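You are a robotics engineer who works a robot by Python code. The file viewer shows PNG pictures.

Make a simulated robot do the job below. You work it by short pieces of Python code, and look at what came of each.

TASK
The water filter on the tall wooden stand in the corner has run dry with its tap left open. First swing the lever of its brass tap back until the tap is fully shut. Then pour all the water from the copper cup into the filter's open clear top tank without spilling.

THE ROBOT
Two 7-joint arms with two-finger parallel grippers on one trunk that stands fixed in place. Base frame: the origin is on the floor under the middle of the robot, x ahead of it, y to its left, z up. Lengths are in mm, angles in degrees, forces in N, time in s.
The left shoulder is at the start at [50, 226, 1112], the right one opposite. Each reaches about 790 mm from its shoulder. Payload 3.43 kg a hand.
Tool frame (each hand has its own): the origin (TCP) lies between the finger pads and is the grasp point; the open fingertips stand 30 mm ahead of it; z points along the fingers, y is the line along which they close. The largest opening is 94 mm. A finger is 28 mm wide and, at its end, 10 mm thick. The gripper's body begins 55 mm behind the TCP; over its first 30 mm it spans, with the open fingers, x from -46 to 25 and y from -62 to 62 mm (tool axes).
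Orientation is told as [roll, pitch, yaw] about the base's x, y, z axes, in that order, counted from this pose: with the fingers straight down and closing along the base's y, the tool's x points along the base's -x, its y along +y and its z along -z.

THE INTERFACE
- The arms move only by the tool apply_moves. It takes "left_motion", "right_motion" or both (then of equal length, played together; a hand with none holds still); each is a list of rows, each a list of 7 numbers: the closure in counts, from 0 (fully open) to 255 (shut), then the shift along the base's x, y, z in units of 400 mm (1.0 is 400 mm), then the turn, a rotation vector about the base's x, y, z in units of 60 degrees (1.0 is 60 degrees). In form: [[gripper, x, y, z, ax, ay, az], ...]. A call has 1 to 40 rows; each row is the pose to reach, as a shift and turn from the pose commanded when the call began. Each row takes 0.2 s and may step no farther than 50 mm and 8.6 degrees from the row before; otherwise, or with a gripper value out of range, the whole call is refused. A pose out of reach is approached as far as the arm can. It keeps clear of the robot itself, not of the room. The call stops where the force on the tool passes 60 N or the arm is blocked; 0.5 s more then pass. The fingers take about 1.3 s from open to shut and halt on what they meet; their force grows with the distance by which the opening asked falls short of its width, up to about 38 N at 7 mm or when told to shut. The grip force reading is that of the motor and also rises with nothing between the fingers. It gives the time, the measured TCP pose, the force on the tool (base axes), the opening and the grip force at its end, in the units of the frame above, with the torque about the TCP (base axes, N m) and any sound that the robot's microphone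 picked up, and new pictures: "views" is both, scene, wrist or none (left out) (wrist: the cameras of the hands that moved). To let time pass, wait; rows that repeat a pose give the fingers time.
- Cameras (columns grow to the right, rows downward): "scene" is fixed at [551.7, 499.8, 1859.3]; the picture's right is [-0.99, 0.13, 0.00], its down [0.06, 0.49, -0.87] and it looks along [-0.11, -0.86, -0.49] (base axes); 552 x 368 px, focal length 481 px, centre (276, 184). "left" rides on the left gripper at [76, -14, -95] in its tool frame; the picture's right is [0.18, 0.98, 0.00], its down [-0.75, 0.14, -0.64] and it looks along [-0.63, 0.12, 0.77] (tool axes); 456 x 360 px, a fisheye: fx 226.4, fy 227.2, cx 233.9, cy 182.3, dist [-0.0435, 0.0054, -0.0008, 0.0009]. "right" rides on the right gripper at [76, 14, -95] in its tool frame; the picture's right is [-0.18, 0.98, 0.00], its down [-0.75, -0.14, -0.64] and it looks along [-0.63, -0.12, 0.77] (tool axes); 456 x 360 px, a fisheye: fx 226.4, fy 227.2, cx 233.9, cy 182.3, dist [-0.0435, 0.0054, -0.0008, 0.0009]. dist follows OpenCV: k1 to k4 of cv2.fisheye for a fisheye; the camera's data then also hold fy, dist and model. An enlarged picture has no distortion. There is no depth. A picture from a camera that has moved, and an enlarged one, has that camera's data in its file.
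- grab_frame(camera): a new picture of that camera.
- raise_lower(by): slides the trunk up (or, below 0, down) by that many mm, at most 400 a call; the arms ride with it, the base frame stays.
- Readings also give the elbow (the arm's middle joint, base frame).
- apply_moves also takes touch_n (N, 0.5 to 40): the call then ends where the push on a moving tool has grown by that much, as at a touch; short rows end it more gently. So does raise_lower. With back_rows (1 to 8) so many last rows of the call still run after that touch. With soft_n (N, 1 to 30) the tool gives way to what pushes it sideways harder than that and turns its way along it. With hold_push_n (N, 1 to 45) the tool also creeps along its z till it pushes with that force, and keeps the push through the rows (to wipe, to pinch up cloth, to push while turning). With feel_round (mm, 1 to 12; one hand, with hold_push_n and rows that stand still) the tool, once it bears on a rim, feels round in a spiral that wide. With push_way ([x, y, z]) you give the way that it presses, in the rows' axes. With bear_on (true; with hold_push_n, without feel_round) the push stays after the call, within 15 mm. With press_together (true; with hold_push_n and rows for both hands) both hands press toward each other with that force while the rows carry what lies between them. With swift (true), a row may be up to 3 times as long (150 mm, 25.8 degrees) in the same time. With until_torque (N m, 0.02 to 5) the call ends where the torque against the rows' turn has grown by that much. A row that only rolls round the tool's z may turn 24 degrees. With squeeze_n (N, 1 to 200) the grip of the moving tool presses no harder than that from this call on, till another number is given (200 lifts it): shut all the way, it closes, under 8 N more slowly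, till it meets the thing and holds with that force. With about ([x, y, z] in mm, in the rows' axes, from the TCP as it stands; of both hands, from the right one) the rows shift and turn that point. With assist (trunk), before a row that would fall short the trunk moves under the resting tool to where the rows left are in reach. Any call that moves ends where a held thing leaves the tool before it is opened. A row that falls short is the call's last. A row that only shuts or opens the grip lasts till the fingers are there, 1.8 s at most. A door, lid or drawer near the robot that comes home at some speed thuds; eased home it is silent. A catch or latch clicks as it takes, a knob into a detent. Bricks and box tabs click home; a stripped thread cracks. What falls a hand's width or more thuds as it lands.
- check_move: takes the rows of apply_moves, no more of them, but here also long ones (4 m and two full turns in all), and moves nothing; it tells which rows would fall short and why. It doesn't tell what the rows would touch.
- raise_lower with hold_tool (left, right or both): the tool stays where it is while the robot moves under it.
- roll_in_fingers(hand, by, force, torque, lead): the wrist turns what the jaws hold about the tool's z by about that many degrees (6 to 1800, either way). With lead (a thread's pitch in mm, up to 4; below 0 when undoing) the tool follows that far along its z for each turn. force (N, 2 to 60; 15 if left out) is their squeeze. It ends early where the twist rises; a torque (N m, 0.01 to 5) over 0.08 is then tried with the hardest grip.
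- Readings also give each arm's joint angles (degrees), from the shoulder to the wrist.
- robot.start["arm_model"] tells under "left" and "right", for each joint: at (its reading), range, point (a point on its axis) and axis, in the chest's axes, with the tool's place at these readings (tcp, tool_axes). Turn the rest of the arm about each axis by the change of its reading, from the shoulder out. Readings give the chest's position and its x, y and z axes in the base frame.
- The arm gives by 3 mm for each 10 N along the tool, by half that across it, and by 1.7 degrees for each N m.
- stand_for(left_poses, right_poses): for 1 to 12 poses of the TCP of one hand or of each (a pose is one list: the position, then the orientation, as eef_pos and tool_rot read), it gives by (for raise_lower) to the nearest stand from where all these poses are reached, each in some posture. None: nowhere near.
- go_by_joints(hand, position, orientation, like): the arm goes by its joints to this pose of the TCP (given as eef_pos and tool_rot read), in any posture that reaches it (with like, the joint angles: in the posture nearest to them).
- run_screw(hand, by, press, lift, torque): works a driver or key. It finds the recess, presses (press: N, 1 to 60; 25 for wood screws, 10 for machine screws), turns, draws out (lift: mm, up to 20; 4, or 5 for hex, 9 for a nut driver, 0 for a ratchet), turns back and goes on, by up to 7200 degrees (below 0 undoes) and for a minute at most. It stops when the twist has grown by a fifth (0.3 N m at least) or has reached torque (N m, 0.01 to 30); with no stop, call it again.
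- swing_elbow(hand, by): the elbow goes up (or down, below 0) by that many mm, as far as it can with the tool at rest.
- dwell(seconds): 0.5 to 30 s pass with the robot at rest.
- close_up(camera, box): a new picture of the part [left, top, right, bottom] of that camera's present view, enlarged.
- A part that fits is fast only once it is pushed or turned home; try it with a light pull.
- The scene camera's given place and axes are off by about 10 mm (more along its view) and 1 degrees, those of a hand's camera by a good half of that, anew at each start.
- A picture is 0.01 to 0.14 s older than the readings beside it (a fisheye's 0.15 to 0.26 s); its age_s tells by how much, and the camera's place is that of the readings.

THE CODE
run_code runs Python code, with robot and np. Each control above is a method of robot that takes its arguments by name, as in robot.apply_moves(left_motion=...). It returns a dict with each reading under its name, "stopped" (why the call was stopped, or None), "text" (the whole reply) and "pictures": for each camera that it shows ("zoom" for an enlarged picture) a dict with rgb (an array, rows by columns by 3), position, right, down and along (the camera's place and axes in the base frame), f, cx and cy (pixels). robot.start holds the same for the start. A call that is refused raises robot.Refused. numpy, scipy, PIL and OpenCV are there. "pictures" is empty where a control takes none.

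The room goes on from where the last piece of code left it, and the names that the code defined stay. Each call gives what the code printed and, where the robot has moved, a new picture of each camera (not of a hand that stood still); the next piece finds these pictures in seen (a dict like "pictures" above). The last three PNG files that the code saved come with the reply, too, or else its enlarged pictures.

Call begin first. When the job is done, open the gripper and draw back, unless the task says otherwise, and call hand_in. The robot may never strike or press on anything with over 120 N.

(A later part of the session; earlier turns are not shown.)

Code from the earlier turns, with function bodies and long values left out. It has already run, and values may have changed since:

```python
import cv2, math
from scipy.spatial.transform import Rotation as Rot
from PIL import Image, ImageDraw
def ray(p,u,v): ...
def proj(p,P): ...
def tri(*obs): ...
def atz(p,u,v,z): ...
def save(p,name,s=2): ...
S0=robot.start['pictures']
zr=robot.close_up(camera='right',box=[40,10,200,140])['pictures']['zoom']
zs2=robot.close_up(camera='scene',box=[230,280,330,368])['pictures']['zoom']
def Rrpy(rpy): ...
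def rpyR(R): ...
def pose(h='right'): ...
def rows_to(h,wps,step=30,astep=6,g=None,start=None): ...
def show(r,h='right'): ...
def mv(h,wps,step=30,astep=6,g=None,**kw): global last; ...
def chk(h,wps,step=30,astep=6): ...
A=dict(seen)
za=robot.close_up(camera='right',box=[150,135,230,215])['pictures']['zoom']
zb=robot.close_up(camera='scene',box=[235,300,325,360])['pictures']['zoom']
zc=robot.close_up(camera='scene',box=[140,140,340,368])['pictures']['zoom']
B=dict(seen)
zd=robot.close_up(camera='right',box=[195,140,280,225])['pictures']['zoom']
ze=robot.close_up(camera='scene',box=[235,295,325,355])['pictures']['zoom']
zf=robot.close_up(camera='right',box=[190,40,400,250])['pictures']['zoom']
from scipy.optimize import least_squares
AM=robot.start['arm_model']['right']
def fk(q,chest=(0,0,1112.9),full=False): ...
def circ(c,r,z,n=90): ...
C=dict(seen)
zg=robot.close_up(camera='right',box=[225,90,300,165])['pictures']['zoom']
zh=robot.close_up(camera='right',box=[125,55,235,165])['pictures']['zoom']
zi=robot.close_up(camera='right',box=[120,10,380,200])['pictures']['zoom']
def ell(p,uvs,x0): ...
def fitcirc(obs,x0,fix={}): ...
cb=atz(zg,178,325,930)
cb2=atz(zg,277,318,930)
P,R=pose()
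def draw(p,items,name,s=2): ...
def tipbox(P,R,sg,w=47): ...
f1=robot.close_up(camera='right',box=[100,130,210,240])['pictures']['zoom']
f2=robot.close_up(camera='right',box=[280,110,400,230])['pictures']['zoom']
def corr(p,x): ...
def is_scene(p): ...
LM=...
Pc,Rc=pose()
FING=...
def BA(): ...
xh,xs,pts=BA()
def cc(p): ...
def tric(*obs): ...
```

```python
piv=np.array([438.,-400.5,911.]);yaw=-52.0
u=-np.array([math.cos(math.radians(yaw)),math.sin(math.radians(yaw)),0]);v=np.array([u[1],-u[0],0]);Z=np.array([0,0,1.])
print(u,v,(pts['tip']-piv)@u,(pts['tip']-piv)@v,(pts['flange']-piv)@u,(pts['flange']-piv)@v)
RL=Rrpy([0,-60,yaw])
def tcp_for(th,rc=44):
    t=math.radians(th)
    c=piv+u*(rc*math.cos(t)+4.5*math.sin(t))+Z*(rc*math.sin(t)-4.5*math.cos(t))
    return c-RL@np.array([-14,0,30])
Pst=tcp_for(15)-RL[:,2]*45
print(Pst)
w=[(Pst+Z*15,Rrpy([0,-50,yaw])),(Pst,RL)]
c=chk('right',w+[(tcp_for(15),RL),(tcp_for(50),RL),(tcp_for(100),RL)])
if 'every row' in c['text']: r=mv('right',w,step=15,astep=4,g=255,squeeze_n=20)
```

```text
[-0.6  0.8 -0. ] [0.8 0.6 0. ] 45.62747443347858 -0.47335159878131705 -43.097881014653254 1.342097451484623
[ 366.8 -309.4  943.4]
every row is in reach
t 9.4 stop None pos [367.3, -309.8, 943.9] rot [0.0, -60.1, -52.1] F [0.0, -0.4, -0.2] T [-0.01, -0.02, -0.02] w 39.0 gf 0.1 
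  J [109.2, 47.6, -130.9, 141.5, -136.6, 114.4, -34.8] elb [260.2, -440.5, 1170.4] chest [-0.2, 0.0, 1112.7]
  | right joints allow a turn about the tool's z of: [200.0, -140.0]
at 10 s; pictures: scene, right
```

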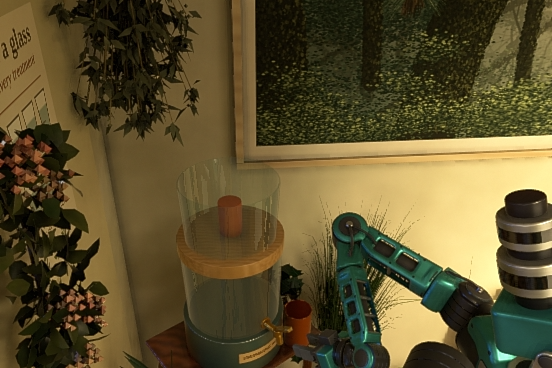

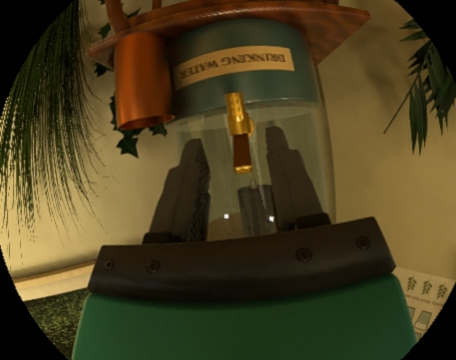

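```python
D=dict(seen)
zj=robot.close_up(camera='right',box=[190,85,290,185])['pictures']['zoom']
zk=robot.close_up(camera='right',box=[80,0,220,140])['pictures']['zoom']
zl=robot.close_up(camera='scene',box=[240,295,330,368])['pictures']['zoom']
r=robot.dwell(seconds=1);last=r;show(r)
draw(cc(zj),[(pts['tip'],'red'),(piv,'red'),(pts['spout'],'red')],'a.png')
save(zk,'b.png');save(zl,'c.png')
```

```text
t 11.8 stop None pos [367.3, -309.9, 943.9] rot [0.0, -60.2, -52.1] F [-0.5, 0.6, -0.2] T [-0.03, -0.01, -0.01] w 0.1 gf 23.4 
  J [109.2, 47.6, -131.0, 141.5, -136.7, 114.4, -34.8] elb [260.2, -440.5, 1170.4] chest [-0.2, 0.0, 1112.7]
at 12 s; pictures: scene, right, a.png, b.png, c.png
```

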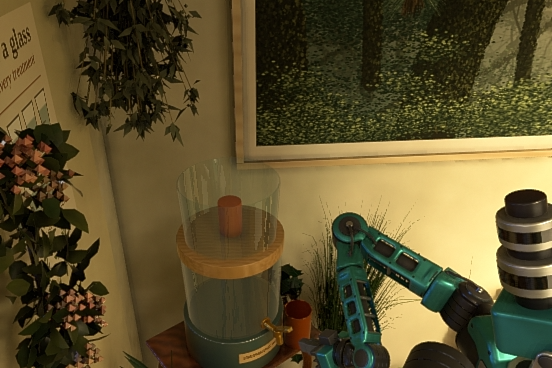

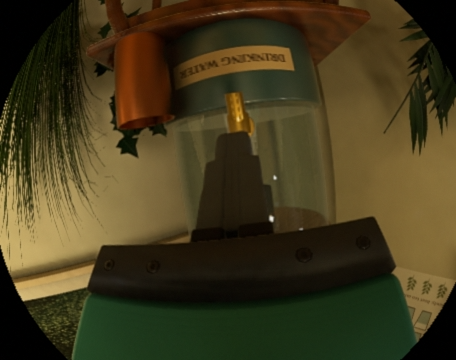

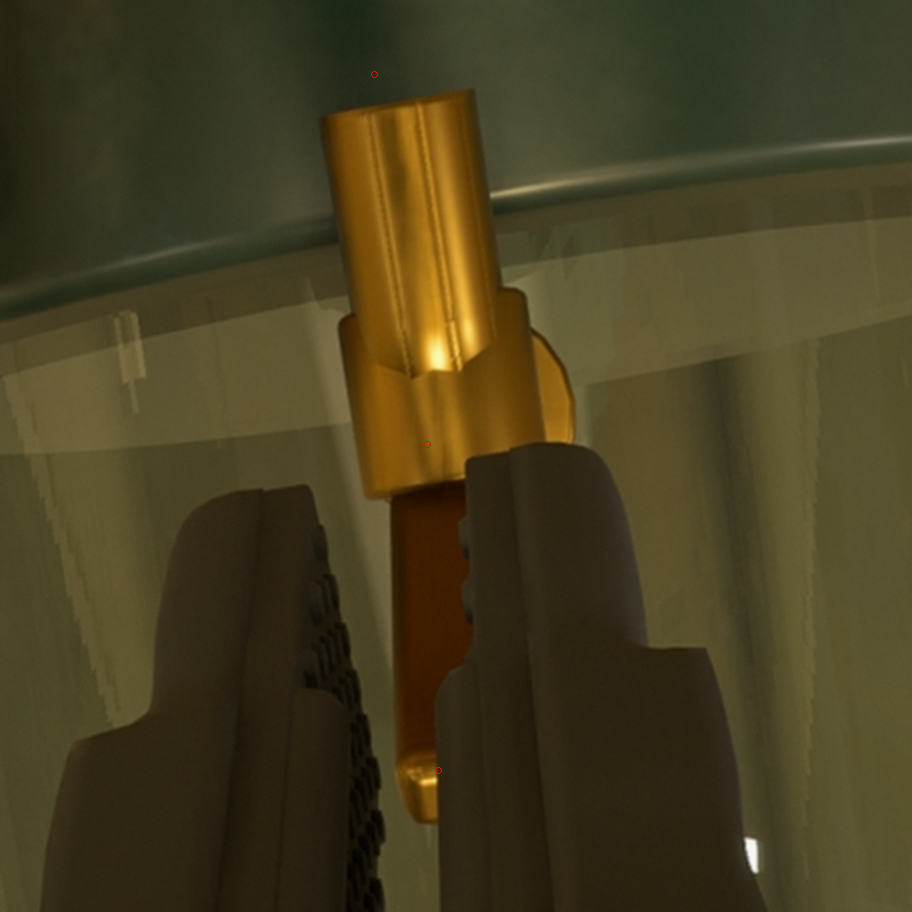

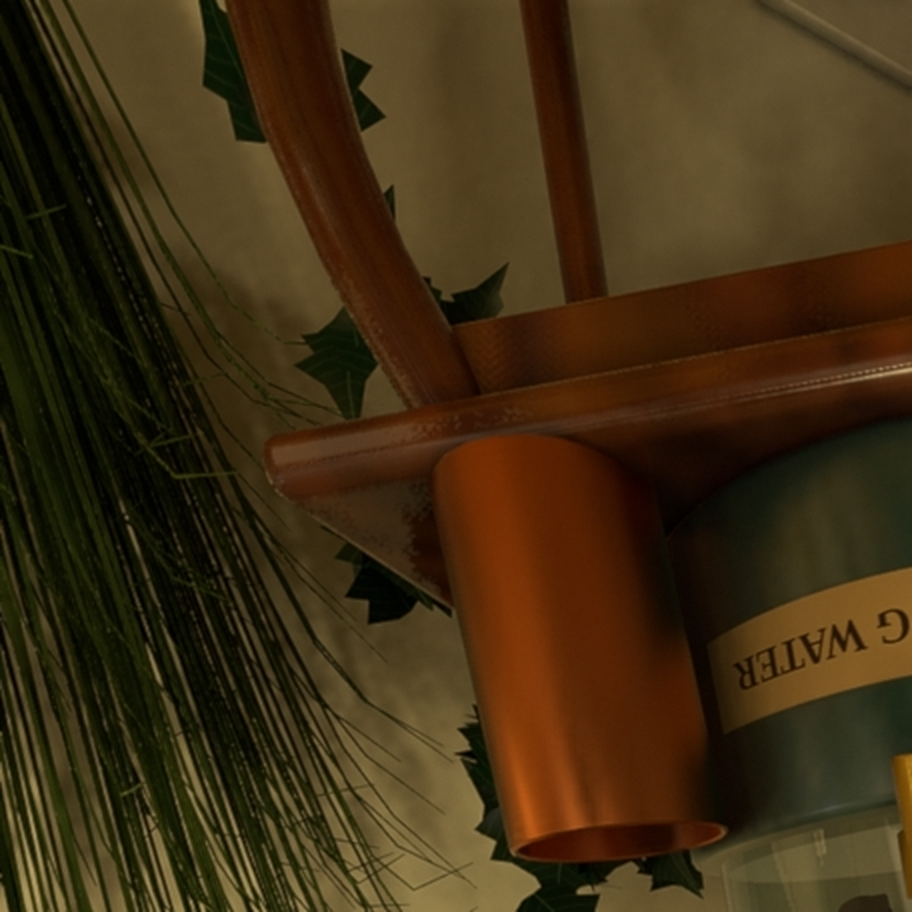

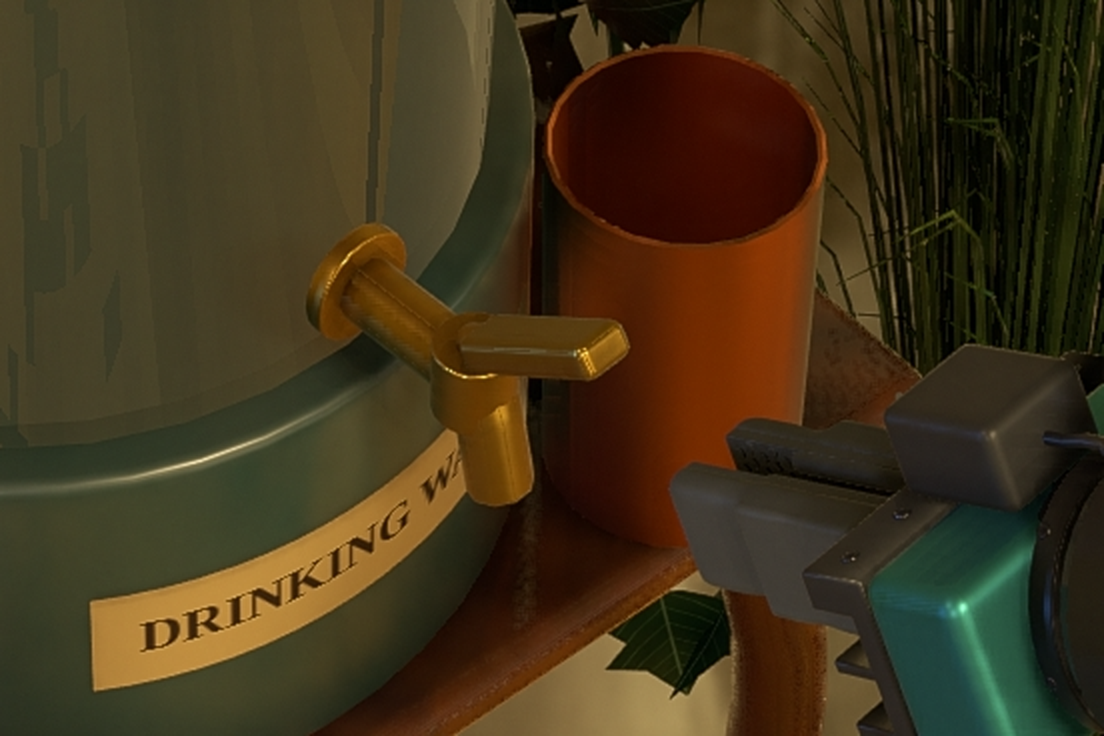

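```python
LM['spout']+=[(zj,200,53),(zl,250,243)]
LM['tip']+=[(zj,222,393),(zl,302,175)]
LM['top']=[(za,219,241),(zd,238,173),(zg,220,296),(zl,239,172),(zj,229,238)]
LM['cup']+=[(zk,310,420),(zl,343,72)]
LM['cL']+=[(zk,134,234)]
xh,xs,pts=BA()
print(np.round(xh,2).tolist(),np.round(xs,2).tolist())
for n in LM: print(n,pts[n],tric(*LM[n])[1])
```

```text
[-3.89, -2.9, 1.42, -0.71, 0.72, -0.83] [2.51, 10.4, 6.7, 0.59, -0.63, -0.92]
flange [ 465.1 -433.6  905.7] [5.3, 0.2, 0.8, 0.5, 4.6]
spout [ 431.7 -389.9  873.7] [5.3, 0.3, 1.3, 0.4, 4.5, 2.0, 0.2]
tip [ 409.3 -364.3  946.2] [3.4, 1.2, 0.4, 1.2, 1.8, 0.8, 0.7]
cL [ 286.8 -525.9  751.4] [1.3, 3.0, 5.3, 2.2, 1.2]
cR [ 639.1 -296.3  743.2] [3.6, 2.2, 2.1]
lab1 [ 537.8 -397.3  835.8] [1.3, 0.7, 2.3, 0.5, 1.4]
lab2 [ 536.6 -396.7  802.5] [1.7, 1.5, 3.1, 0.4, 1.1]
cup [ 365.9 -505.8  875.1] [1.6, 0.8, 1.4, 0.5, 1.1, 0.8]
foot1 [ 319.7 -556.8  -51.3] [4.0, 5.6, 2.0]
foot2 [ 640.3 -337.4  -30.7] [3.4, 3.4]
top [ 437.8 -398.4  915.1] [2.7, 2.4, 0.6, 1.1, 2.0]
at 12 s; pictures: none, as the robot has not moved
```

```python
piv=np.array([437.5,-399.,913.5])
r=mv('right',[(tcp_for(15),RL)],step=5,touch_n=3)
def arc(a,b,d=2,rc=44): return [(tcp_for(t,rc),RL) for t in np.arange(a+d,b+1e-6,d)]
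if r['stopped'] is None:
    r=mv('right',arc(15,49),step=3,touch_n=3)
r=robot.dwell(seconds=0.6);last=r;show(r)
z=robot.close_up(camera='scene',box=[250,300,320,356])
```

```text
t 14.1 stop None pos [391.6, -337.9, 923.7] rot [0.1, -60.1, -52.2] F [0.3, -0.2, -1.2] T [-0.04, 0.01, -0.04] w 0.1 gf 23.6 
  J [109.5, 52.0, -135.9, 136.4, -143.9, 107.2, -39.8] elb [242.7, -457.3, 1167.1] chest [-0.1, 0.0, 1112.7]
  | right joints allow a turn about the tool's z of: [220.0, -140.0]
t 17.8 stop None pos [397.3, -346.7, 945.6] rot [0.7, -59.7, -52.7] F [-0.2, 0.1, -0.5] T [-0.03, -0.01, -0.01] w 0.1 gf 23.4 
  J [114.3, 55.8, -135.3, 137.1, -142.6, 105.8, -45.0] elb [220.7, -468.2, 1179.7] chest [-0.2, 0.0, 1112.7]
  | right joints allow a turn about the tool's z of: [230.0, -130.0]
t 18.4 stop None pos [397.3, -346.7, 945.7] rot [0.6, -59.8, -52.8] F [0.3, 0.0, 0.3] T [0.0, 0.05, 0.03] w 0.1 gf 23.7 
  J [114.3, 55.8, -135.3, 137.1, -142.6, 105.8, -45.0] elb [220.7, -468.2, 1179.7] chest [-0.2, 0.0, 1112.7]
at 18 s; pictures: scene, right, 041_zoom.png
```

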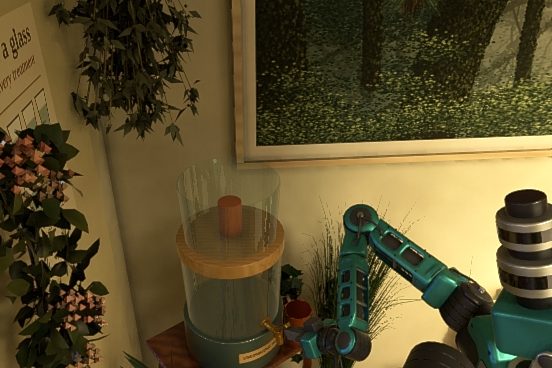

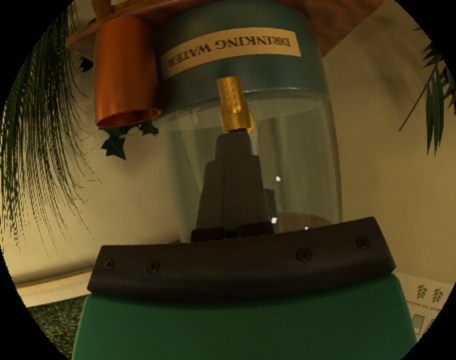

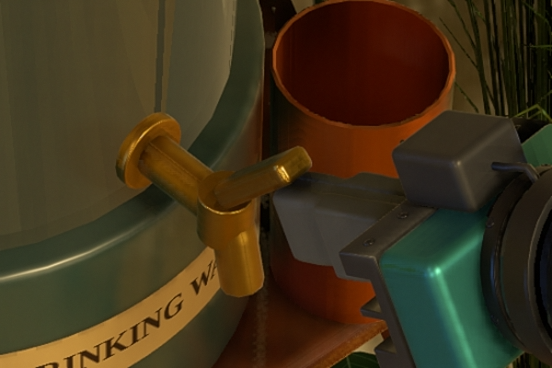

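```python
r=mv('right',arc(49,79),step=3,touch_n=3)
if r['stopped'] is None:
    r=mv('right',arc(79,103,1.2),step=3,touch_n=3)
r=robot.dwell(seconds=0.6);last=r;show(r)
z=robot.close_up(camera='scene',box=[250,300,320,356])
```

```text
t 21.8 stop None pos [408.6, -364.1, 959.5] rot [0.0, -60.2, -51.6] F [-0.3, 0.7, -0.8] T [0.01, 0.02, 0.0] w 0.1 gf 23.1 
  J [118.0, 59.5, -136.0, 135.5, -143.5, 103.0, -51.2] elb [204.7, -478.8, 1180.5] chest [-0.2, 0.0, 1112.7]
  | right joints allow a turn about the tool's z of: [250.0, -120.0]
t 23.8 stop stopped in row 8 (right hand): the force on the tool changed by as much as was asked; the commanded pose now lies on the row's line, as far along as the tool got pos [411.4, -366.2, 960.0] rot [-0.7, -59.9, -51.5] F [-0.5, 1.2, -0.2] T [0.03, -0.02, 0.03] w 0.1 gf 23.1 
  J [117.9, 59.3, -135.7, 134.4, -142.8, 102.5, -51.9] elb [204.7, -478.8, 1180.5] chest [-0.4, -0.4, 1114.1]
  | right joints allow a turn about the tool's z of: [250.0, -120.0]
  | stopped in row 8 (right hand): the force on the tool changed by as much as was asked; the commanded pose now lies on the row's line, as far along as the tool got
t 24.4 stop None pos [411.4, -366.2, 959.9] rot [-0.8, -60.0, -51.4] F [-0.8, 0.5, 0.1] T [0.0, -0.02, 0.02] w 0.1 gf 23.0 
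  J [117.9, 59.3, -135.7, 134.4, -142.8, 102.5, -51.8] elb [204.7, -478.8, 1180.5] chest [-0.3, -0.5, 1114.0]
at 24 s; pictures: scene, right, 046_zoom.png
```

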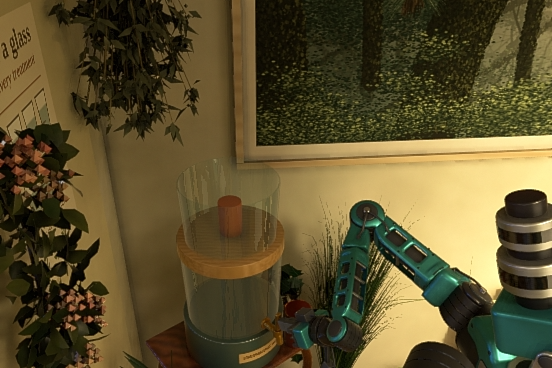

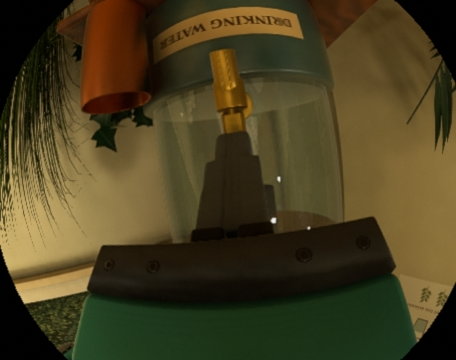

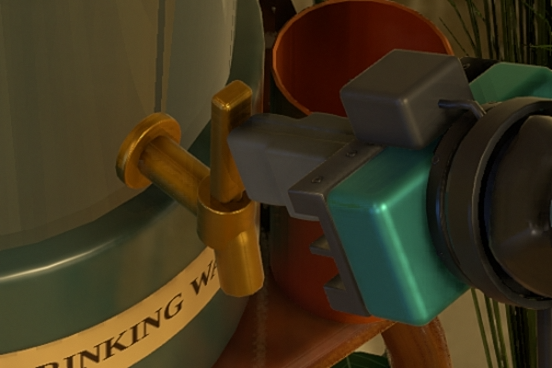

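```python
P,R=pose()
r=mv('right',[(P-u*8,R)],step=0.7,touch_n=6)
r=robot.dwell(seconds=0.6);last=r;show(r)
zm=robot.close_up(camera='scene',box=[250,300,320,356])['pictures']['zoom']
print((pose()[0]-P)@u)
def lev(th):
    t=math.radians(th);return np.array([piv,piv+57*(u*math.cos(t)+Z*math.sin(t))])
draw(cc(zm),[(lev(90),'red'),(lev(80),'blue'),(lev(100),'blue')],'a.png')
```

```text
t 26.1 stop stopped in row 6 (right hand): the force on the tool changed by as much as was asked; the commanded pose now lies on the row's line, as far along as the tool got pos [411.5, -366.2, 960.0] rot [-0.9, -59.7, -51.4] F [-0.7, 0.2, 0.2] T [-0.02, 0.0, 0.0] w 0.1 gf 23.6 
  J [118.0, 59.5, -135.6, 134.4, -142.7, 102.4, -52.1] elb [204.7, -478.8, 1180.5] chest [-0.3, -0.4, 1114.0]
  | right joints allow a turn about the tool's z of: [250.0, -120.0]
  | stopped in row 6 (right hand): the force on the tool changed by as much as was asked; the commanded pose now lies on the row's line, as far along as the tool got
t 26.7 stop None pos [411.3, -366.3, 959.8] rot [-0.2, -60.2, -51.8] F [-0.7, 0.5, -0.3] T [0.01, 0.01, 0.04] w 0.1 gf 23.2 
  J [117.8, 59.5, -135.8, 134.5, -143.3, 102.6, -51.6] elb [204.7, -478.8, 1180.5] chest [-0.3, -0.5, 1114.0]
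-0.017234927828145286
at 27 s; pictures: scene, a.png
```

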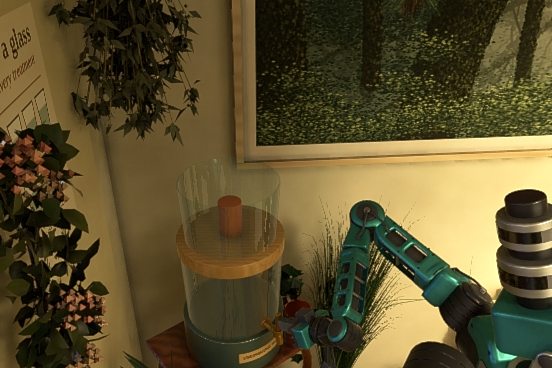

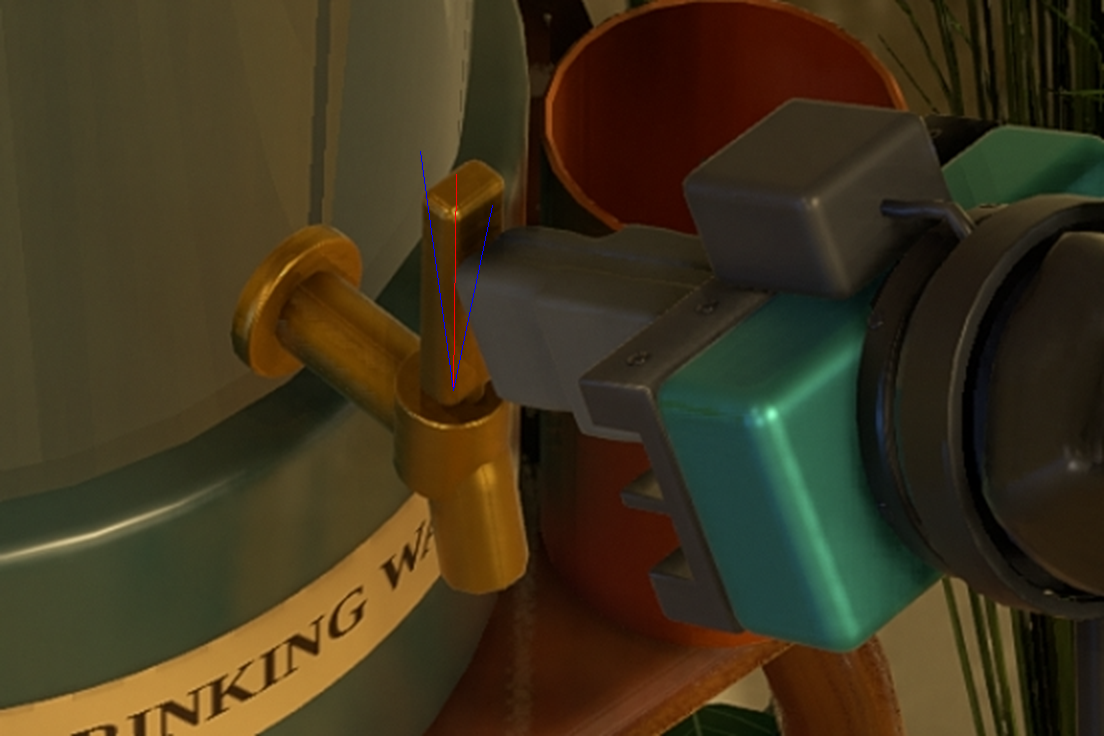

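```python
P,R=pose()
r=mv('right',[(P+u*45,R)],step=8)
P,R=pose()
r=mv('right',[(P+u*15+Z*40,Rrpy([0,-45,yaw]))],step=10,astep=4,g=0)
r=robot.dwell(seconds=1);last=r;show(r)
zn=robot.close_up(camera='scene',box=[250,300,320,356])['pictures']['zoom']
```

```text
t 28.3 stop None pos [384.0, -329.9, 959.5] rot [-0.2, -60.1, -52.0] F [-0.2, -0.2, 0.2] T [0.03, -0.06, -0.03] w 0.1 gf 23.3 
  J [114.2, 53.4, -132.0, 139.9, -138.5, 110.3, -43.1] elb [229.7, -462.3, 1180.9] chest [-0.3, -0.5, 1114.0]
  | right joints allow a turn about the tool's z of: [220.0, -130.0]
t 29.8 stop None pos [376.2, -318.3, 999.0] rot [0.1, -44.9, -51.8] F [-0.1, 0.1, 0.1] T [0.01, 0.0, -0.01] w 93.6 gf 2.0 
  J [123.3, 61.2, -121.2, 139.7, -117.5, 104.1, -55.4] elb [190.4, -483.5, 1195.3] chest [-0.2, -0.5, 1114.0]
  | right joints allow a turn about the tool's z of: [230.0, -120.0]
t 30.8 stop None pos [376.1, -318.4, 998.8] rot [0.0, -45.0, -51.9] F [0.1, 0.0, -0.4] T [0.02, -0.04, -0.01] w 93.7 gf 0.0 
  J [123.2, 61.1, -121.3, 139.7, -117.6, 104.1, -55.3] elb [190.4, -483.5, 1195.3] chest [-0.3, -0.5, 1114.0]
at 31 s; pictures: scene, right, 055_zoom.png
```

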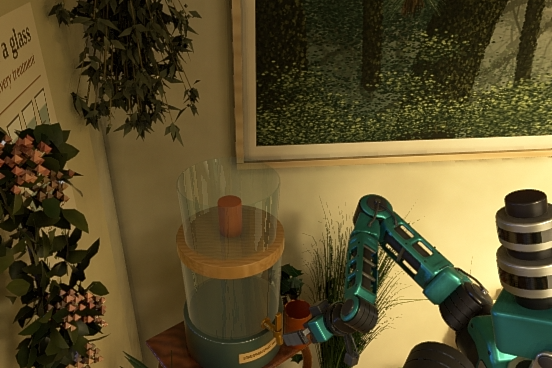

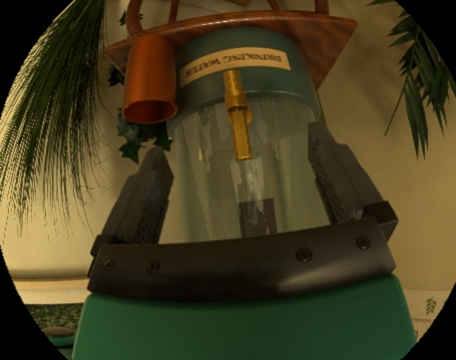

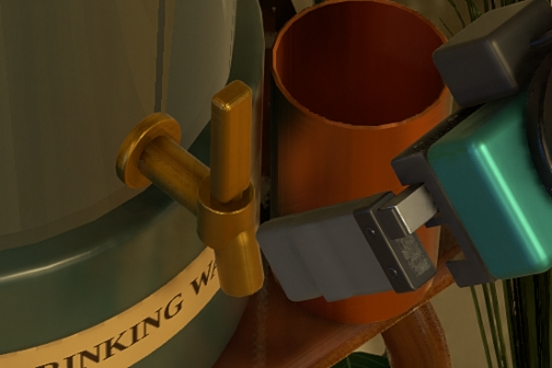

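```python
E=dict(seen)
zo=robot.close_up(camera='right',box=[100,0,370,180])['pictures']['zoom']
zp=robot.close_up(camera='scene',box=[160,145,300,290])['pictures']['zoom']
zq=robot.close_up(camera='right',box=[100,20,210,130])['pictures']['zoom']
save(zo,'a.png');save(zp,'b.png');save(zq,'c.png')
```

```text
at 31 s; pictures: a.png, b.png, c.png
```

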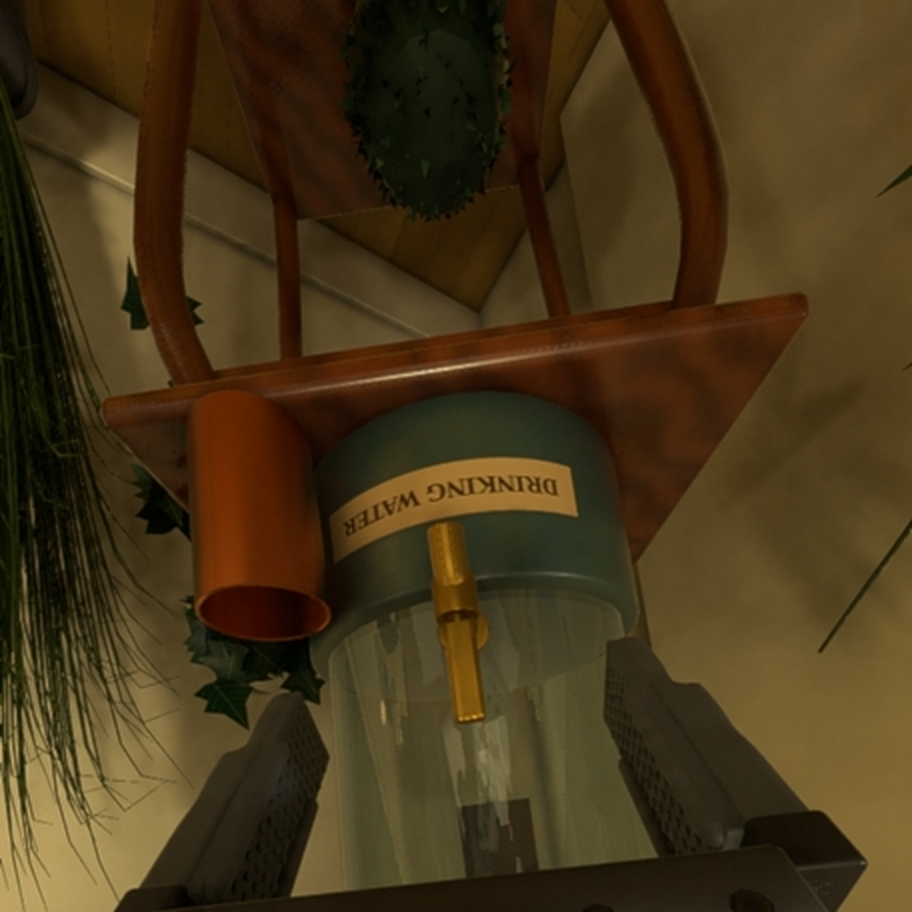

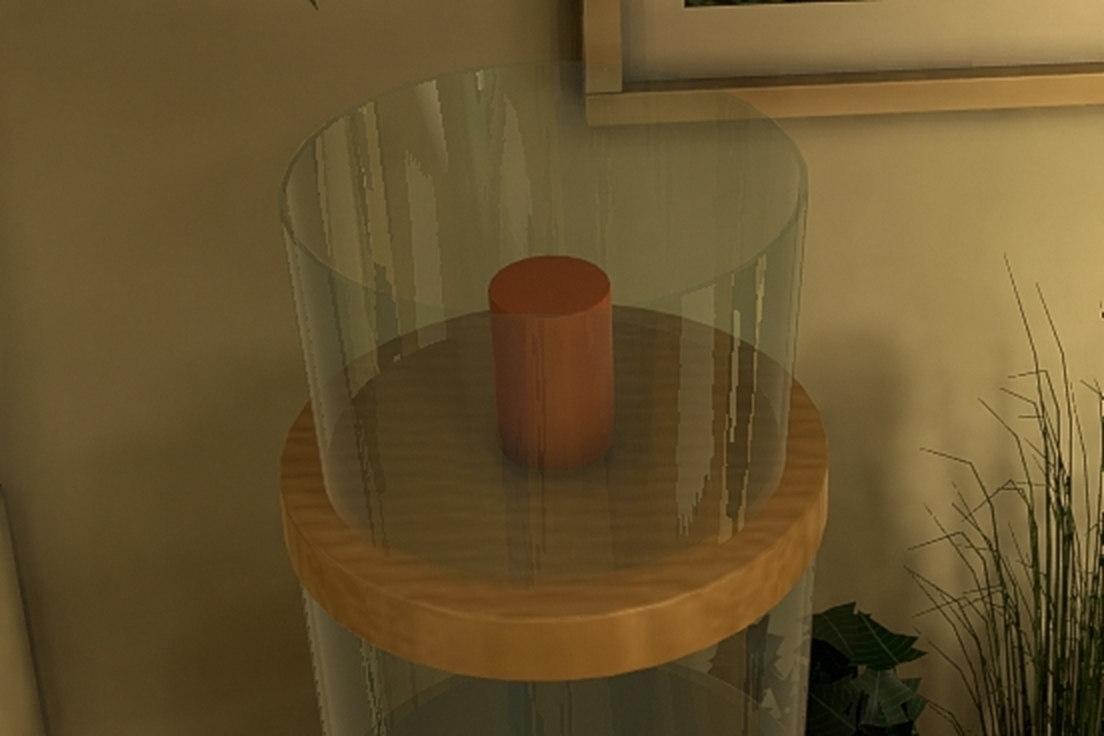

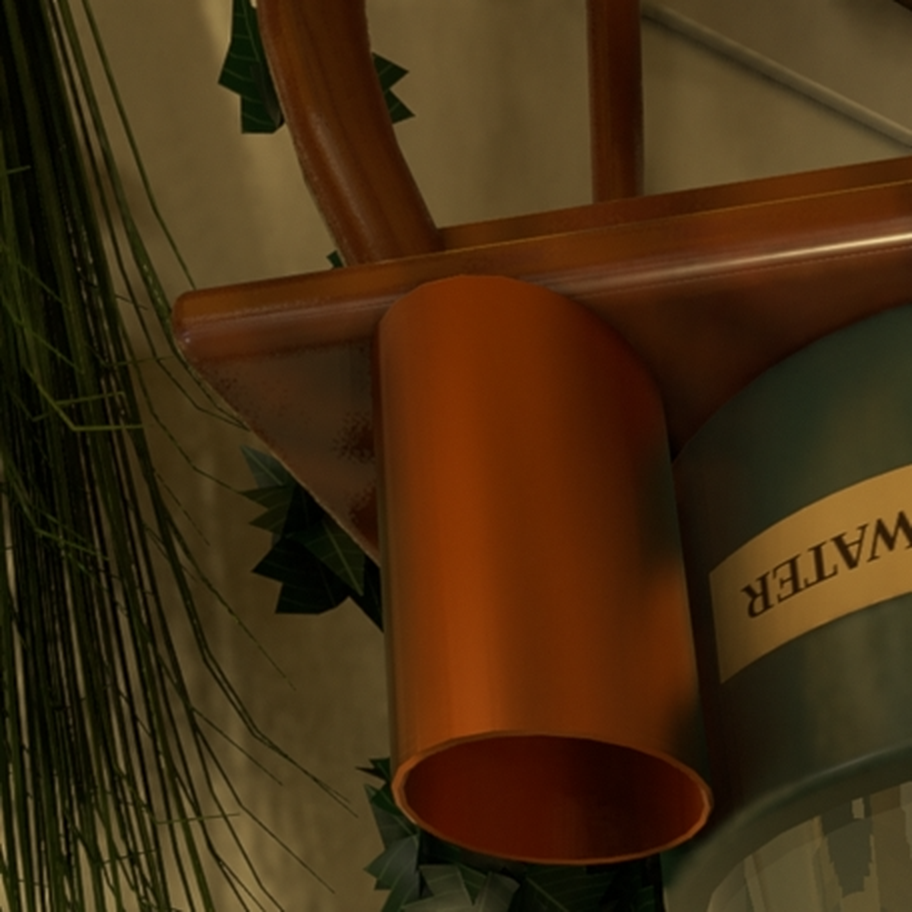

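```python
def h2(l): return [(a/2,b/2) for a,b in l]
def sil(p,uv,c):
    o,d=ray(cc(p),*uv);n=np.array([-d[1],d[0]]);n/=np.linalg.norm(n);return (np.array(c[:2])-o[:2])@n
def fitsil(obs,x0):
    s=least_squares(lambda x:[abs(sil(p,uv,x))-x[2] for p,uv in obs],np.array(x0,float));return s.x,s.fun
print('cup sil',fitsil([(zq,(190,200)),(zq,(195,370)),(zq,(335,220)),(zq,(352,370)),(zk,(221,260)),(zk,(250,410)),(zk,(333,270)),(zk,(358,400)),(zh,(170,190)),(zh,(157,350)),(zh,(333,200)),(zh,(343,350)),(zd,(70,190)),(zd,(45,330)),(zd,(243,330)),(zl,(411,100)),(zl,(403,200))],[366,-506,39]))
print('cup rim',fitcirc([(cc(zd),[(40,360),(245,360),(140,292),(145,432),(70,312),(215,313),(75,414),(215,410)]),(cc(zh),[(154,372),(346,378),(245,326),(255,425),(180,340),(320,346),(320,414)]),(cc(zq),h2([(391,785),(713,803),(540,731),(560,864)]))],[366,-506,875,39]))
print('cup bottom',fitcirc([(cc(zq),h2([(470,276),(400,297),(560,292),(640,362)])),(cc(zk),h2([(520,435),(450,450),(600,452)]))],[366,-506,750,39],{3:39}))
print('tank sil',fitsil([(zo,(171,440)),(zo,(166,370)),(zp,(152,300)),(zp,(407,300)),(zp,(159,360)),(zp,(404,360)),(zf,(98,390)),(D['right'],(333,200)),(C['right'],(333,200))],[540,-535,125]))
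print('base bottom',fitcirc([(cc(zo),h2([(320,458),(400,408),(490,391),(560,405),(610,450)])),(cc(zf),[(100,255),(140,226),(180,217),(230,228),(296,295)]),(cc(zi),[(160,255),(225,233),(280,248)])],[540,-535,750,135]))
print('base sil',fitsil([(zo,(318,295)),(zo,(312,250)),(zo,(154,325)),(zf,(85,340)),(zc,(186,290)),(zl,(266,90))],[540,-535,135]))
```

```text
cup sil (array([ 366.7, -505.9,   38.4]), array([-1.7,  1.9, -1. ,  0.2, -3.2,  1.3, -0.2,  0.1, -0.9,  0.5, -1. ,
        0.8, -0.9,  0.9,  1.1,  1.6,  0.4]))
cup rim (array([ 366.5, -506.6,  876.4,   40.1]), array([-0.1, -0.2, -0.5,  0.3, -0.9, -0. ,  0.6, -1. , -0.7,  0.4,  0.6,
        0.5, -0.5,  0.4,  0.9,  0.8, -0.3,  1.2, -0.3]))
cup bottom (array([ 364.8, -504.5,  761.4,   39. ]), array([ 0.4, -0.4,  1. , -1.2,  0.1, -0.8,  0.5]))
tank sil (array([ 547.7, -543.5,  131.9]), array([  0.4,  -2.5,   0.9,   3.9,   0.4,   1.8,  -3.8,  18.8, -20. ]))
base bottom (array([ 549.2, -573.7,  774.2,  182.2]), array([ -7. ,   2.4,   6.9,   6.4,  -1.3,  -0.9,   2.9,  -0.5, -12.4,
         5.1,  -4.6,   4.5,   0.9]))
base sil (array([ 547.4, -537.6,  141.7]), array([-0.3,  1.3,  1.3, -1.2, -0.8, -0.4]))
at 31 s; pictures: none, as the robot has not moved
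```

```python
FC=np.array([547.,-539.]);CUP=np.array([366.3,-506.])
rim=h2([(279,203),(808,183),(350,107),(480,68),(560,61),(740,100),(330,272),(420,305),(720,280),(780,240)])
print('rim',fitcirc([(cc(zp),rim)],[547,-539,1270,130],{1:-539}))
col=h2([(280,475),(829,450),(400,597),(540,618),(700,590),(400,325),(720,325)])
print('collar top',fitcirc([(cc(zp),col)],[547,-539,1100,140],{1:-539}))
print('collar bot',fitcirc([(cc(zp),h2([(540,682),(400,660),(700,652)]))],[547,-539,1070,142],{1:-539,0:547,3:142}))
print('core top',fitcirc([(cc(zp),h2([(488,290),(610,283),(550,255),(550,317)]))],[547,-539,1200,30],{1:-539}))
print('base top',fitcirc([(cc(zl),[(5,245),(100,233),(170,205)]),(cc(zo),[(200,298),(250,289),(300,298)])],[547,-539,865,138],{1:-539,0:547,3:139}))
```

```text
rim (array([ 545.3, -539. , 1284.3,  126.8]), array([-0.6, -0.3,  0.9,  0.2,  0.7, -1.1, -0.1, -0.3,  0.8,  0.4]))
collar top (array([ 546.1, -539. , 1130.3,  141. ]), array([-2.1, -1. ,  0.4,  0.6,  1.6,  3.1, -0.7]))
collar bot (array([ 547. , -539. , 1092.3,  142. ]), array([-0.2, -0.2,  0.4]))
core top (array([ 545.9, -539. , 1223.7,   29.9]), array([ 0.1,  0.1, -0.1, -0.1]))
base top (array([ 547. , -539. ,  876.6,  139. ]), array([ 1.2,  2.5,  3.6,  0.4, -0.1, -6.3]))
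at 31 s; pictures: none, as the robot has not moved
```

```python
print('grass pot',tric((A['right'],138,101),(B['right'],207,143),(S0['right'],115,14),(C['right'],124,22)))
for y in (-550,-650,-750,-850):
    o,d=ray(cc(S0['scene']),360,215);o2,d2=ray(cc(S0['scene']),345,340);print(o+d*(y-o[1])/d[1],o2+d2*(y-o2[1])/d2[1])
print('wall floor',atz(cc(zo),240,156,0),atz(cc(zo),30,38,0))
lo=np.array(AM['range'])[:,0];hi=np.array(AM['range'])[:,1]
def Rside(yawd,roll=0,pitch=0,up=True):
    # tool z horizontal at yawd (pitched down by pitch); camera up or down; roll about the level heading (positive: cup top tips to the right)
    a=np.array([math.cos(math.radians(yawd)),math.sin(math.radians(yawd)),0])
    zt=a*math.cos(math.radians(pitch))-Z*math.sin(math.radians(pitch))
    xt=(Z*math.cos(math.radians(pitch))+a*math.sin(math.radians(pitch)))*(1 if up else -1)
    R=np.array([xt,np.cross(zt,xt),zt]).T
    return Rot.from_rotvec(a*math.radians(roll)).as_matrix()@R
def ik(P,R,q0,cz=1113,wq=0.003):
    def res(q):
        p,r=fk(q,np.array([0,0,cz]));return np.concatenate([(p-P),np.degrees(Rot.from_matrix(r@R.T).as_rotvec())*3,wq*(q-q0)])
    s=least_squares(res,np.clip(q0,lo+1,hi-1),bounds=(lo,hi),max_nfev=60);return s.x,np.linalg.norm(s.fun[:6])
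rng=np.random.default_rng(0)
G=np.array([*CUP,825.])
sols=[]
for i in range(25):
    q,e=ik(G,Rside(-12),rng.uniform(lo,hi))
    if e<1:
        sols.append(q);print(q,'elbow',fk(q,full=True)[2][3])
```

```text
grass pot (array([ 159.5, -741. ,  154.5]), [20.1, 14.1, 18.3, 23.0])
[ 201.4 -550.  1154.2] [ 205.1 -550.   689.7]
[ 168.2 -650.  1088.2] [ 172.3 -650.   579.5]
[ 135.1 -750.  1022.2] [ 139.5 -750.   469.2]
[ 102.  -850.   956.2] [ 106.8 -850.   358.9]
wall floor [ 909.5 -850.8    0. ] [ 236.4 -861.4    0. ]
[  73.5   87.6 -140.6  104.5  110.5   72.5  158.7] elbow [  69.9 -528.7 1090.9]
[  60.7   -1.3  127.2  104.6 -146.8  108.6 -114.7] elbow [ 309.3 -234.8  953.5]
[  28.9  -13.7   94.6  104.6 -117.5   82.3  -91.3] elbow [ 193.4 -173.2  849.4]
[-51.2  61.4   8.6 104.6  90.4  42.  152.1] elbow [ -48.8 -493.9 1008. ]
[  52.8   -6.4  119.1  104.6 -137.5  102.6 -106.8] elbow [ 286.3 -209.   921.5]
[-15.8   1.8  48.9 104.6 -84.6  34.7 -80.8] elbow [ -19.7 -250.3  817.5]
[ 17.6  88.5 -83.1 104.6 -70.8 -70.5 -22.1] elbow [  60.8 -528.8 1086.9]
[-22.5   8.4  41.8 104.6 105.8 -25.1  95.6] elbow [ -50.4 -283.5  831.3]
[ 17.9  88.5 -83.4 104.6 -70.8 -70.5 -22.1] elbow [  60.8 -528.8 1086.9]
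[  57.9   88.1 -124.3  104.6  -70.   -71.7  -21.6] elbow [  66.3 -528.8 1089.4]
[ -7.3  -4.5  57.6 104.6 -93.   45.6 -80.4] elbow [  22.1 -218.5  809.7]
[170.   91.9 125.2 104.6 108.6  69.7 157.6] elbow [  56.8 -528.8 1085. ]
[ 30.1 -13.6  95.9 104.6  61.6 -83.5  88. ] elbow [ 198.8 -173.6  852.3]
[-48.5  53.6  12.7 104.6 -96.2 -33.9 -27.3] elbow [ -69.3 -472.9  981.2]
[  79.6   87.2 -147.   104.5  110.8   72.9  158.8] elbow [  72.1 -528.6 1091.8]
[-32.1  20.9  31.7 104.6 146.8 -11.8  65.4] elbow [ -84.3 -344.1  866.6]
[  15.6  -13.2   81.   104.6 -108.8   70.1  -86. ] elbow [ 133.7 -175.6  824.4]
[  71.6    8.8  138.6  104.6   16.1 -115.    50.3] elbow [ 328.2 -285.4 1004.4]
[-10.6  -2.3  54.2 104.6  90.  -41.5  99.7] elbow [   5.7 -229.6  811.6]
[  71.6    8.8  138.6  104.6   16.1 -115.    50.3] elbow [ 328.2 -285.4 1004.4]
[-17.9   3.8  46.6 104.6  98.2 -31.7  98.5] elbow [ -30.  -260.2  821.1]
at 31 s; pictures: none, as the robot has not moved
```

```python
def ik2(P,R,q0,cz=1113):
    def res(q):
        p,r=fk(q,np.array([0,0,cz]))
        m=np.minimum(q-lo,hi-q)
        return np.concatenate([(p-P),np.degrees(Rot.from_matrix(r@R.T).as_rotvec())*3,0.02*(q-q0),0.02*np.maximum(0,15-m)])
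    s=least_squares(res,np.clip(q0,lo+1,hi-1),bounds=(lo,hi),max_nfev=40);return s.x,np.linalg.norm(s.fun[:6])
def simpath(q,wps,cz=1113,n=4,pr=True):
    Pp,Rp=wps[0]
    for P,R in wps:
        rv=Rot.from_matrix(R@Rp.T).as_rotvec();me=0
        for t in np.linspace(0,1,n+1)[1:]:
            q,e=ik2(np.array(Pp)+(np.array(P)-Pp)*t,Rot.from_rotvec(rv*t).as_matrix()@Rp,q,cz);me=max(me,e)
        if pr: print(np.array(P),q,'elb',fk(q,np.array([0,0,cz]),True)[2][3],round(me,1))
        Pp,Rp=np.array(P),R
    return q
path=[([268,-485,825],Rside(-12)),(G,Rside(-12)),([335,-500,900],Rside(-12)),([335,-500,1120],Rside(-12)),([335,-500,1390],Rside(-15)),([465,-570,1390],Rside(-20)),([465,-570,1380],Rside(-20,-60)),([470,-560,1375],Rside(-20,-125))]
for q0 in ([-48.5,53.6,12.7,104.6,-96.2,-33.9,-27.3],[-15.8,1.8,48.9,104.6,-84.6,34.7,-80.8],[-22.5,8.4,41.8,104.6,105.8,-25.1,95.6],[57.9,88.1,-124.3,104.6,-70.,-71.7,-21.6]):
    print();simpath(np.array(q0),path)
```

```text
[ 268 -485  825] [ -64.    35.8   24.   112.9 -122.3  -32.1  -11.1] elb [-159.2 -409.9  990.4] 0.0
[ 366.3 -506.   825. ] [ -41.9   38.4   20.8  104.6 -118.6  -18.1  -16.1] elb [ -92.2 -419.9  926.6] 0.0
[ 335 -500  900] [ -50.5   31.3   36.8  120.4 -114.7   -5.3  -18.3] elb [-135.2 -393.9  939.5] 0.0
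[ 335 -500 1120] [ -35.9   39.8   71.   137.3 -121.    42.4   11.5] elb [ -74.4 -434.6  929.8] 0.0
[ 335 -500 1390] [ -25.4   88.3   95.2  111.1 -111.3   76.7   24.7] elb [  53.1 -529.9 1123.7] 0.0
[ 465 -570 1390] [ -36.7   99.5   85.7   87.7 -119.7   55.2   24.5] elb [  93.2 -521.9 1168.2] 0.0
[ 465 -570 1380] [ -34.9   98.1   82.4   89.4 -120.3   54.2  -34.3] elb [  88.1 -523.6 1162.9] 0.0
[ 470 -560 1375] [ -32.9   98.3   78.9   91.3 -121.8   53.9  -96.2] elb [  87.7 -523.4 1164.1] 0.0

[ 268 -485  825] [-26.7  -8.5  58.  112.9 -73.1  44.2 -88.2] elb [ -76.8 -197.7  837.5] 0.0
[ 366.3 -506.   825. ] [-15.4   1.5  49.3 104.6 -85.1  35.3 -80.7] elb [ -17.7 -248.6  817. ] 0.0
[ 335 -500  900] [-22.6   3.5  52.4 120.3 -95.7  35.3 -58.5] elb [ -54.9 -260.1  829.2] 0.0
[ 335 -500 1120] [  -9.5   31.1   65.6  137.3 -120.1   63.    -3.6] elb [  16.8 -398.1  864.2] 0.0
[ 335 -500 1390] [   1.8   88.2   68.6  111.1 -111.8   77.5   24.4] elb [  57.1 -529.9 1122.3] 0.0
[ 465 -570 1390] [ -13.3  100.9   57.9   87.7 -116.8   51.3   27.2] elb [  77.5 -520.7 1182.8] 0.0
[ 465 -570 1380] [ -10.3   99.7   53.9   89.4 -117.7   50.5  -31.7] elb [  73.7 -522.4 1176.9] 0.0
[ 470 -560 1375] [  -7.3  100.3   49.1   91.3 -119.2   49.8  -93.2] elb [  71.9 -521.8 1180.3] 0.0

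[ 268 -485  825] [-33.1  -4.1  51.9 112.9 115.3 -36.7  87.4] elb [-105.7 -219.9  851.3] 0.0
[ 366.3 -506.   825. ] [-22.3   8.2  42.1 104.6 105.3 -25.5  95.9] elb [ -49.4 -282.1  830.7] 0.0
[ 335 -500  900] [-36.1  15.5  43.6 120.3  93.6 -16.8 122.2] elb [-108.4 -320.4  870.8] 0.0
[ 335 -500 1120] [ -1.6  27.9  65.  137.3  58.9 -69.7 172. ] elb [  51.3 -383.8  852.8] 0.0
[ 335 -500 1390] [  86.8   42.2   21.3  111.3   29.5 -115.   172. ] elb [ 271.  -435.  1119.4] 1.8
[ 465 -570 1390] [ 85.9  34.1  20.6  87.7  14.5 -89.1 160.9] elb [ 298.2 -402.  1114.1] 0.0
[ 465 -570 1380] [ 78.2  48.7   9.5  89.4  29.6 -83.  115.4] elb [ 248.  -456.  1091.9] 0.0
[ 470 -560 1375] [ 75.7  62.5  -4.7  91.3  40.7 -74.5  64.5] elb [ 192.4 -494.3 1097.4] 0.0

[ 268 -485  825] [  50.1   93.2 -132.1  112.9  -77.9  -86.1  -21.9] elb [  39.6 -529.8 1104.2] 0.0
[ 366.3 -506.   825. ] [  57.8   88.2 -124.2  104.6  -70.1  -71.7  -21.6] elb [  66.3 -528.8 1089.5] 0.0
[ 335 -500  900] [  59.2  105.9 -117.8  120.3  -74.   -61.6  -25.8] elb [ -11.8 -522.7 1138.9] 0.0
[ 335 -500 1120] [ 55.7 137.5 -74.7 137.3 -49.7 -27.  -26.7] elb [-121.3 -445.2 1236.1] 0.0
[ 335 -500 1390] [  52.3  138.2  -21.1  111.1  100.3  -26.7 -149.4] elb [-114.1 -433.5 1263.3] 0.3
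[ 465 -570 1390] [  17.8  132.1   -8.4   87.7   85.8  -18.  -137. ] elb [   7.3 -452.8 1311.2] 0.0
[ 465 -570 1380] [  12.8  147.   -22.7   89.5   76.9   -0.9 -172. ] elb [  12.7 -397.5 1361.6] 0.4
[ 470 -560 1375] [  12.5  147.   -22.1   91.4   12.    -2.5 -172. ] elb [  14.  -397.4 1361.9] 2.6
at 31 s; pictures: none, as the robot has not moved
```

```python
print('stem tip',tric((A['right'],304,220),(S0['right'],197,207),(B['right'],397,104),(C['right'],403,165),(E['right'],372,131)))
print('frond far',tric((C['right'],440,184),(E['right'],414,158),(D['right'],416,155)))
print('near tip?',tric((B['right'],182,48),(A['right'],236,78)),tric((B['right'],262,35),(A['right'],271,92)),tric((B['right'],182,48),(A['right'],238,27)))
print('near tip?',tric((S0['right'],239,30),(A['right'],236,78),(B['right'],182,48)),tri((S0['left'],74,86),(A['right'],236,78)),tri((S0['left'],74,86),(S0['right'],239,30)))
w=[([380,-250,1100],Rrpy([0,-40,-35])),([430,-190,1150],Rrpy([0,-45,-10]))]
chk('right',w)
for P,R in [([470,-220,1150],Rside(0)),([480,-250,1050],Rside(0)),([400,-300,900],Rside(-5))]:
    q,e=ik2(np.array(P),R,np.array([0,0,60,120,-100,60,-40.]));print(q,e,fk(q,full=True)[2][3],rpyR(R))
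```

```text
stem tip (array([ 707.3, -346.5,  925.2]), [1.6, 7.7, 3.1, 10.1, 18.4])
frond far (array([ 754.2, -289.8,  979.1]), [8.9, 11.1, 3.9])
near tip? (array([ 416.8, -202.6,  846.9]), [3.6, 3.6]) (array([ 560.8, -234.8,  599. ]), [6.1, 6.1]) (array([ 370.4, -164.9,  661.8]), [37.7, 37.7])
near tip? (array([ 416.4, -205. ,  841.7]), [3.8, 1.9, 5.7]) (array([ 433.9, -183. ,  909. ]), [28.7, 28.7]) (array([ 439.1, -195.9,  897.3]), [28.4, 28.4])
every row is in reach
solution.py:74: UserWarning: Gimbal lock detected. Setting third angle to zero since it is not possible to uniquely determine all angles.
[ 115.2   66.4 -103.8  141.5 -164.    73.6   91. ] 9.469588921448961 [ 178.  -496.4 1167.9] [180.  90.   0.]
[  13.1  -23.    18.4  138.3 -164.    61.5  -34.1] 3.6548568882682897 [ 132.3 -112.7  842.3] [180.  90.   0.]
[ -18.6  -23.    27.   133.5 -125.1   34.8  -61.5] 0.01588133419168022 [ -23.4 -115.3  838.7] [-175.   90.    0.]
at 31 s; pictures: scene
```

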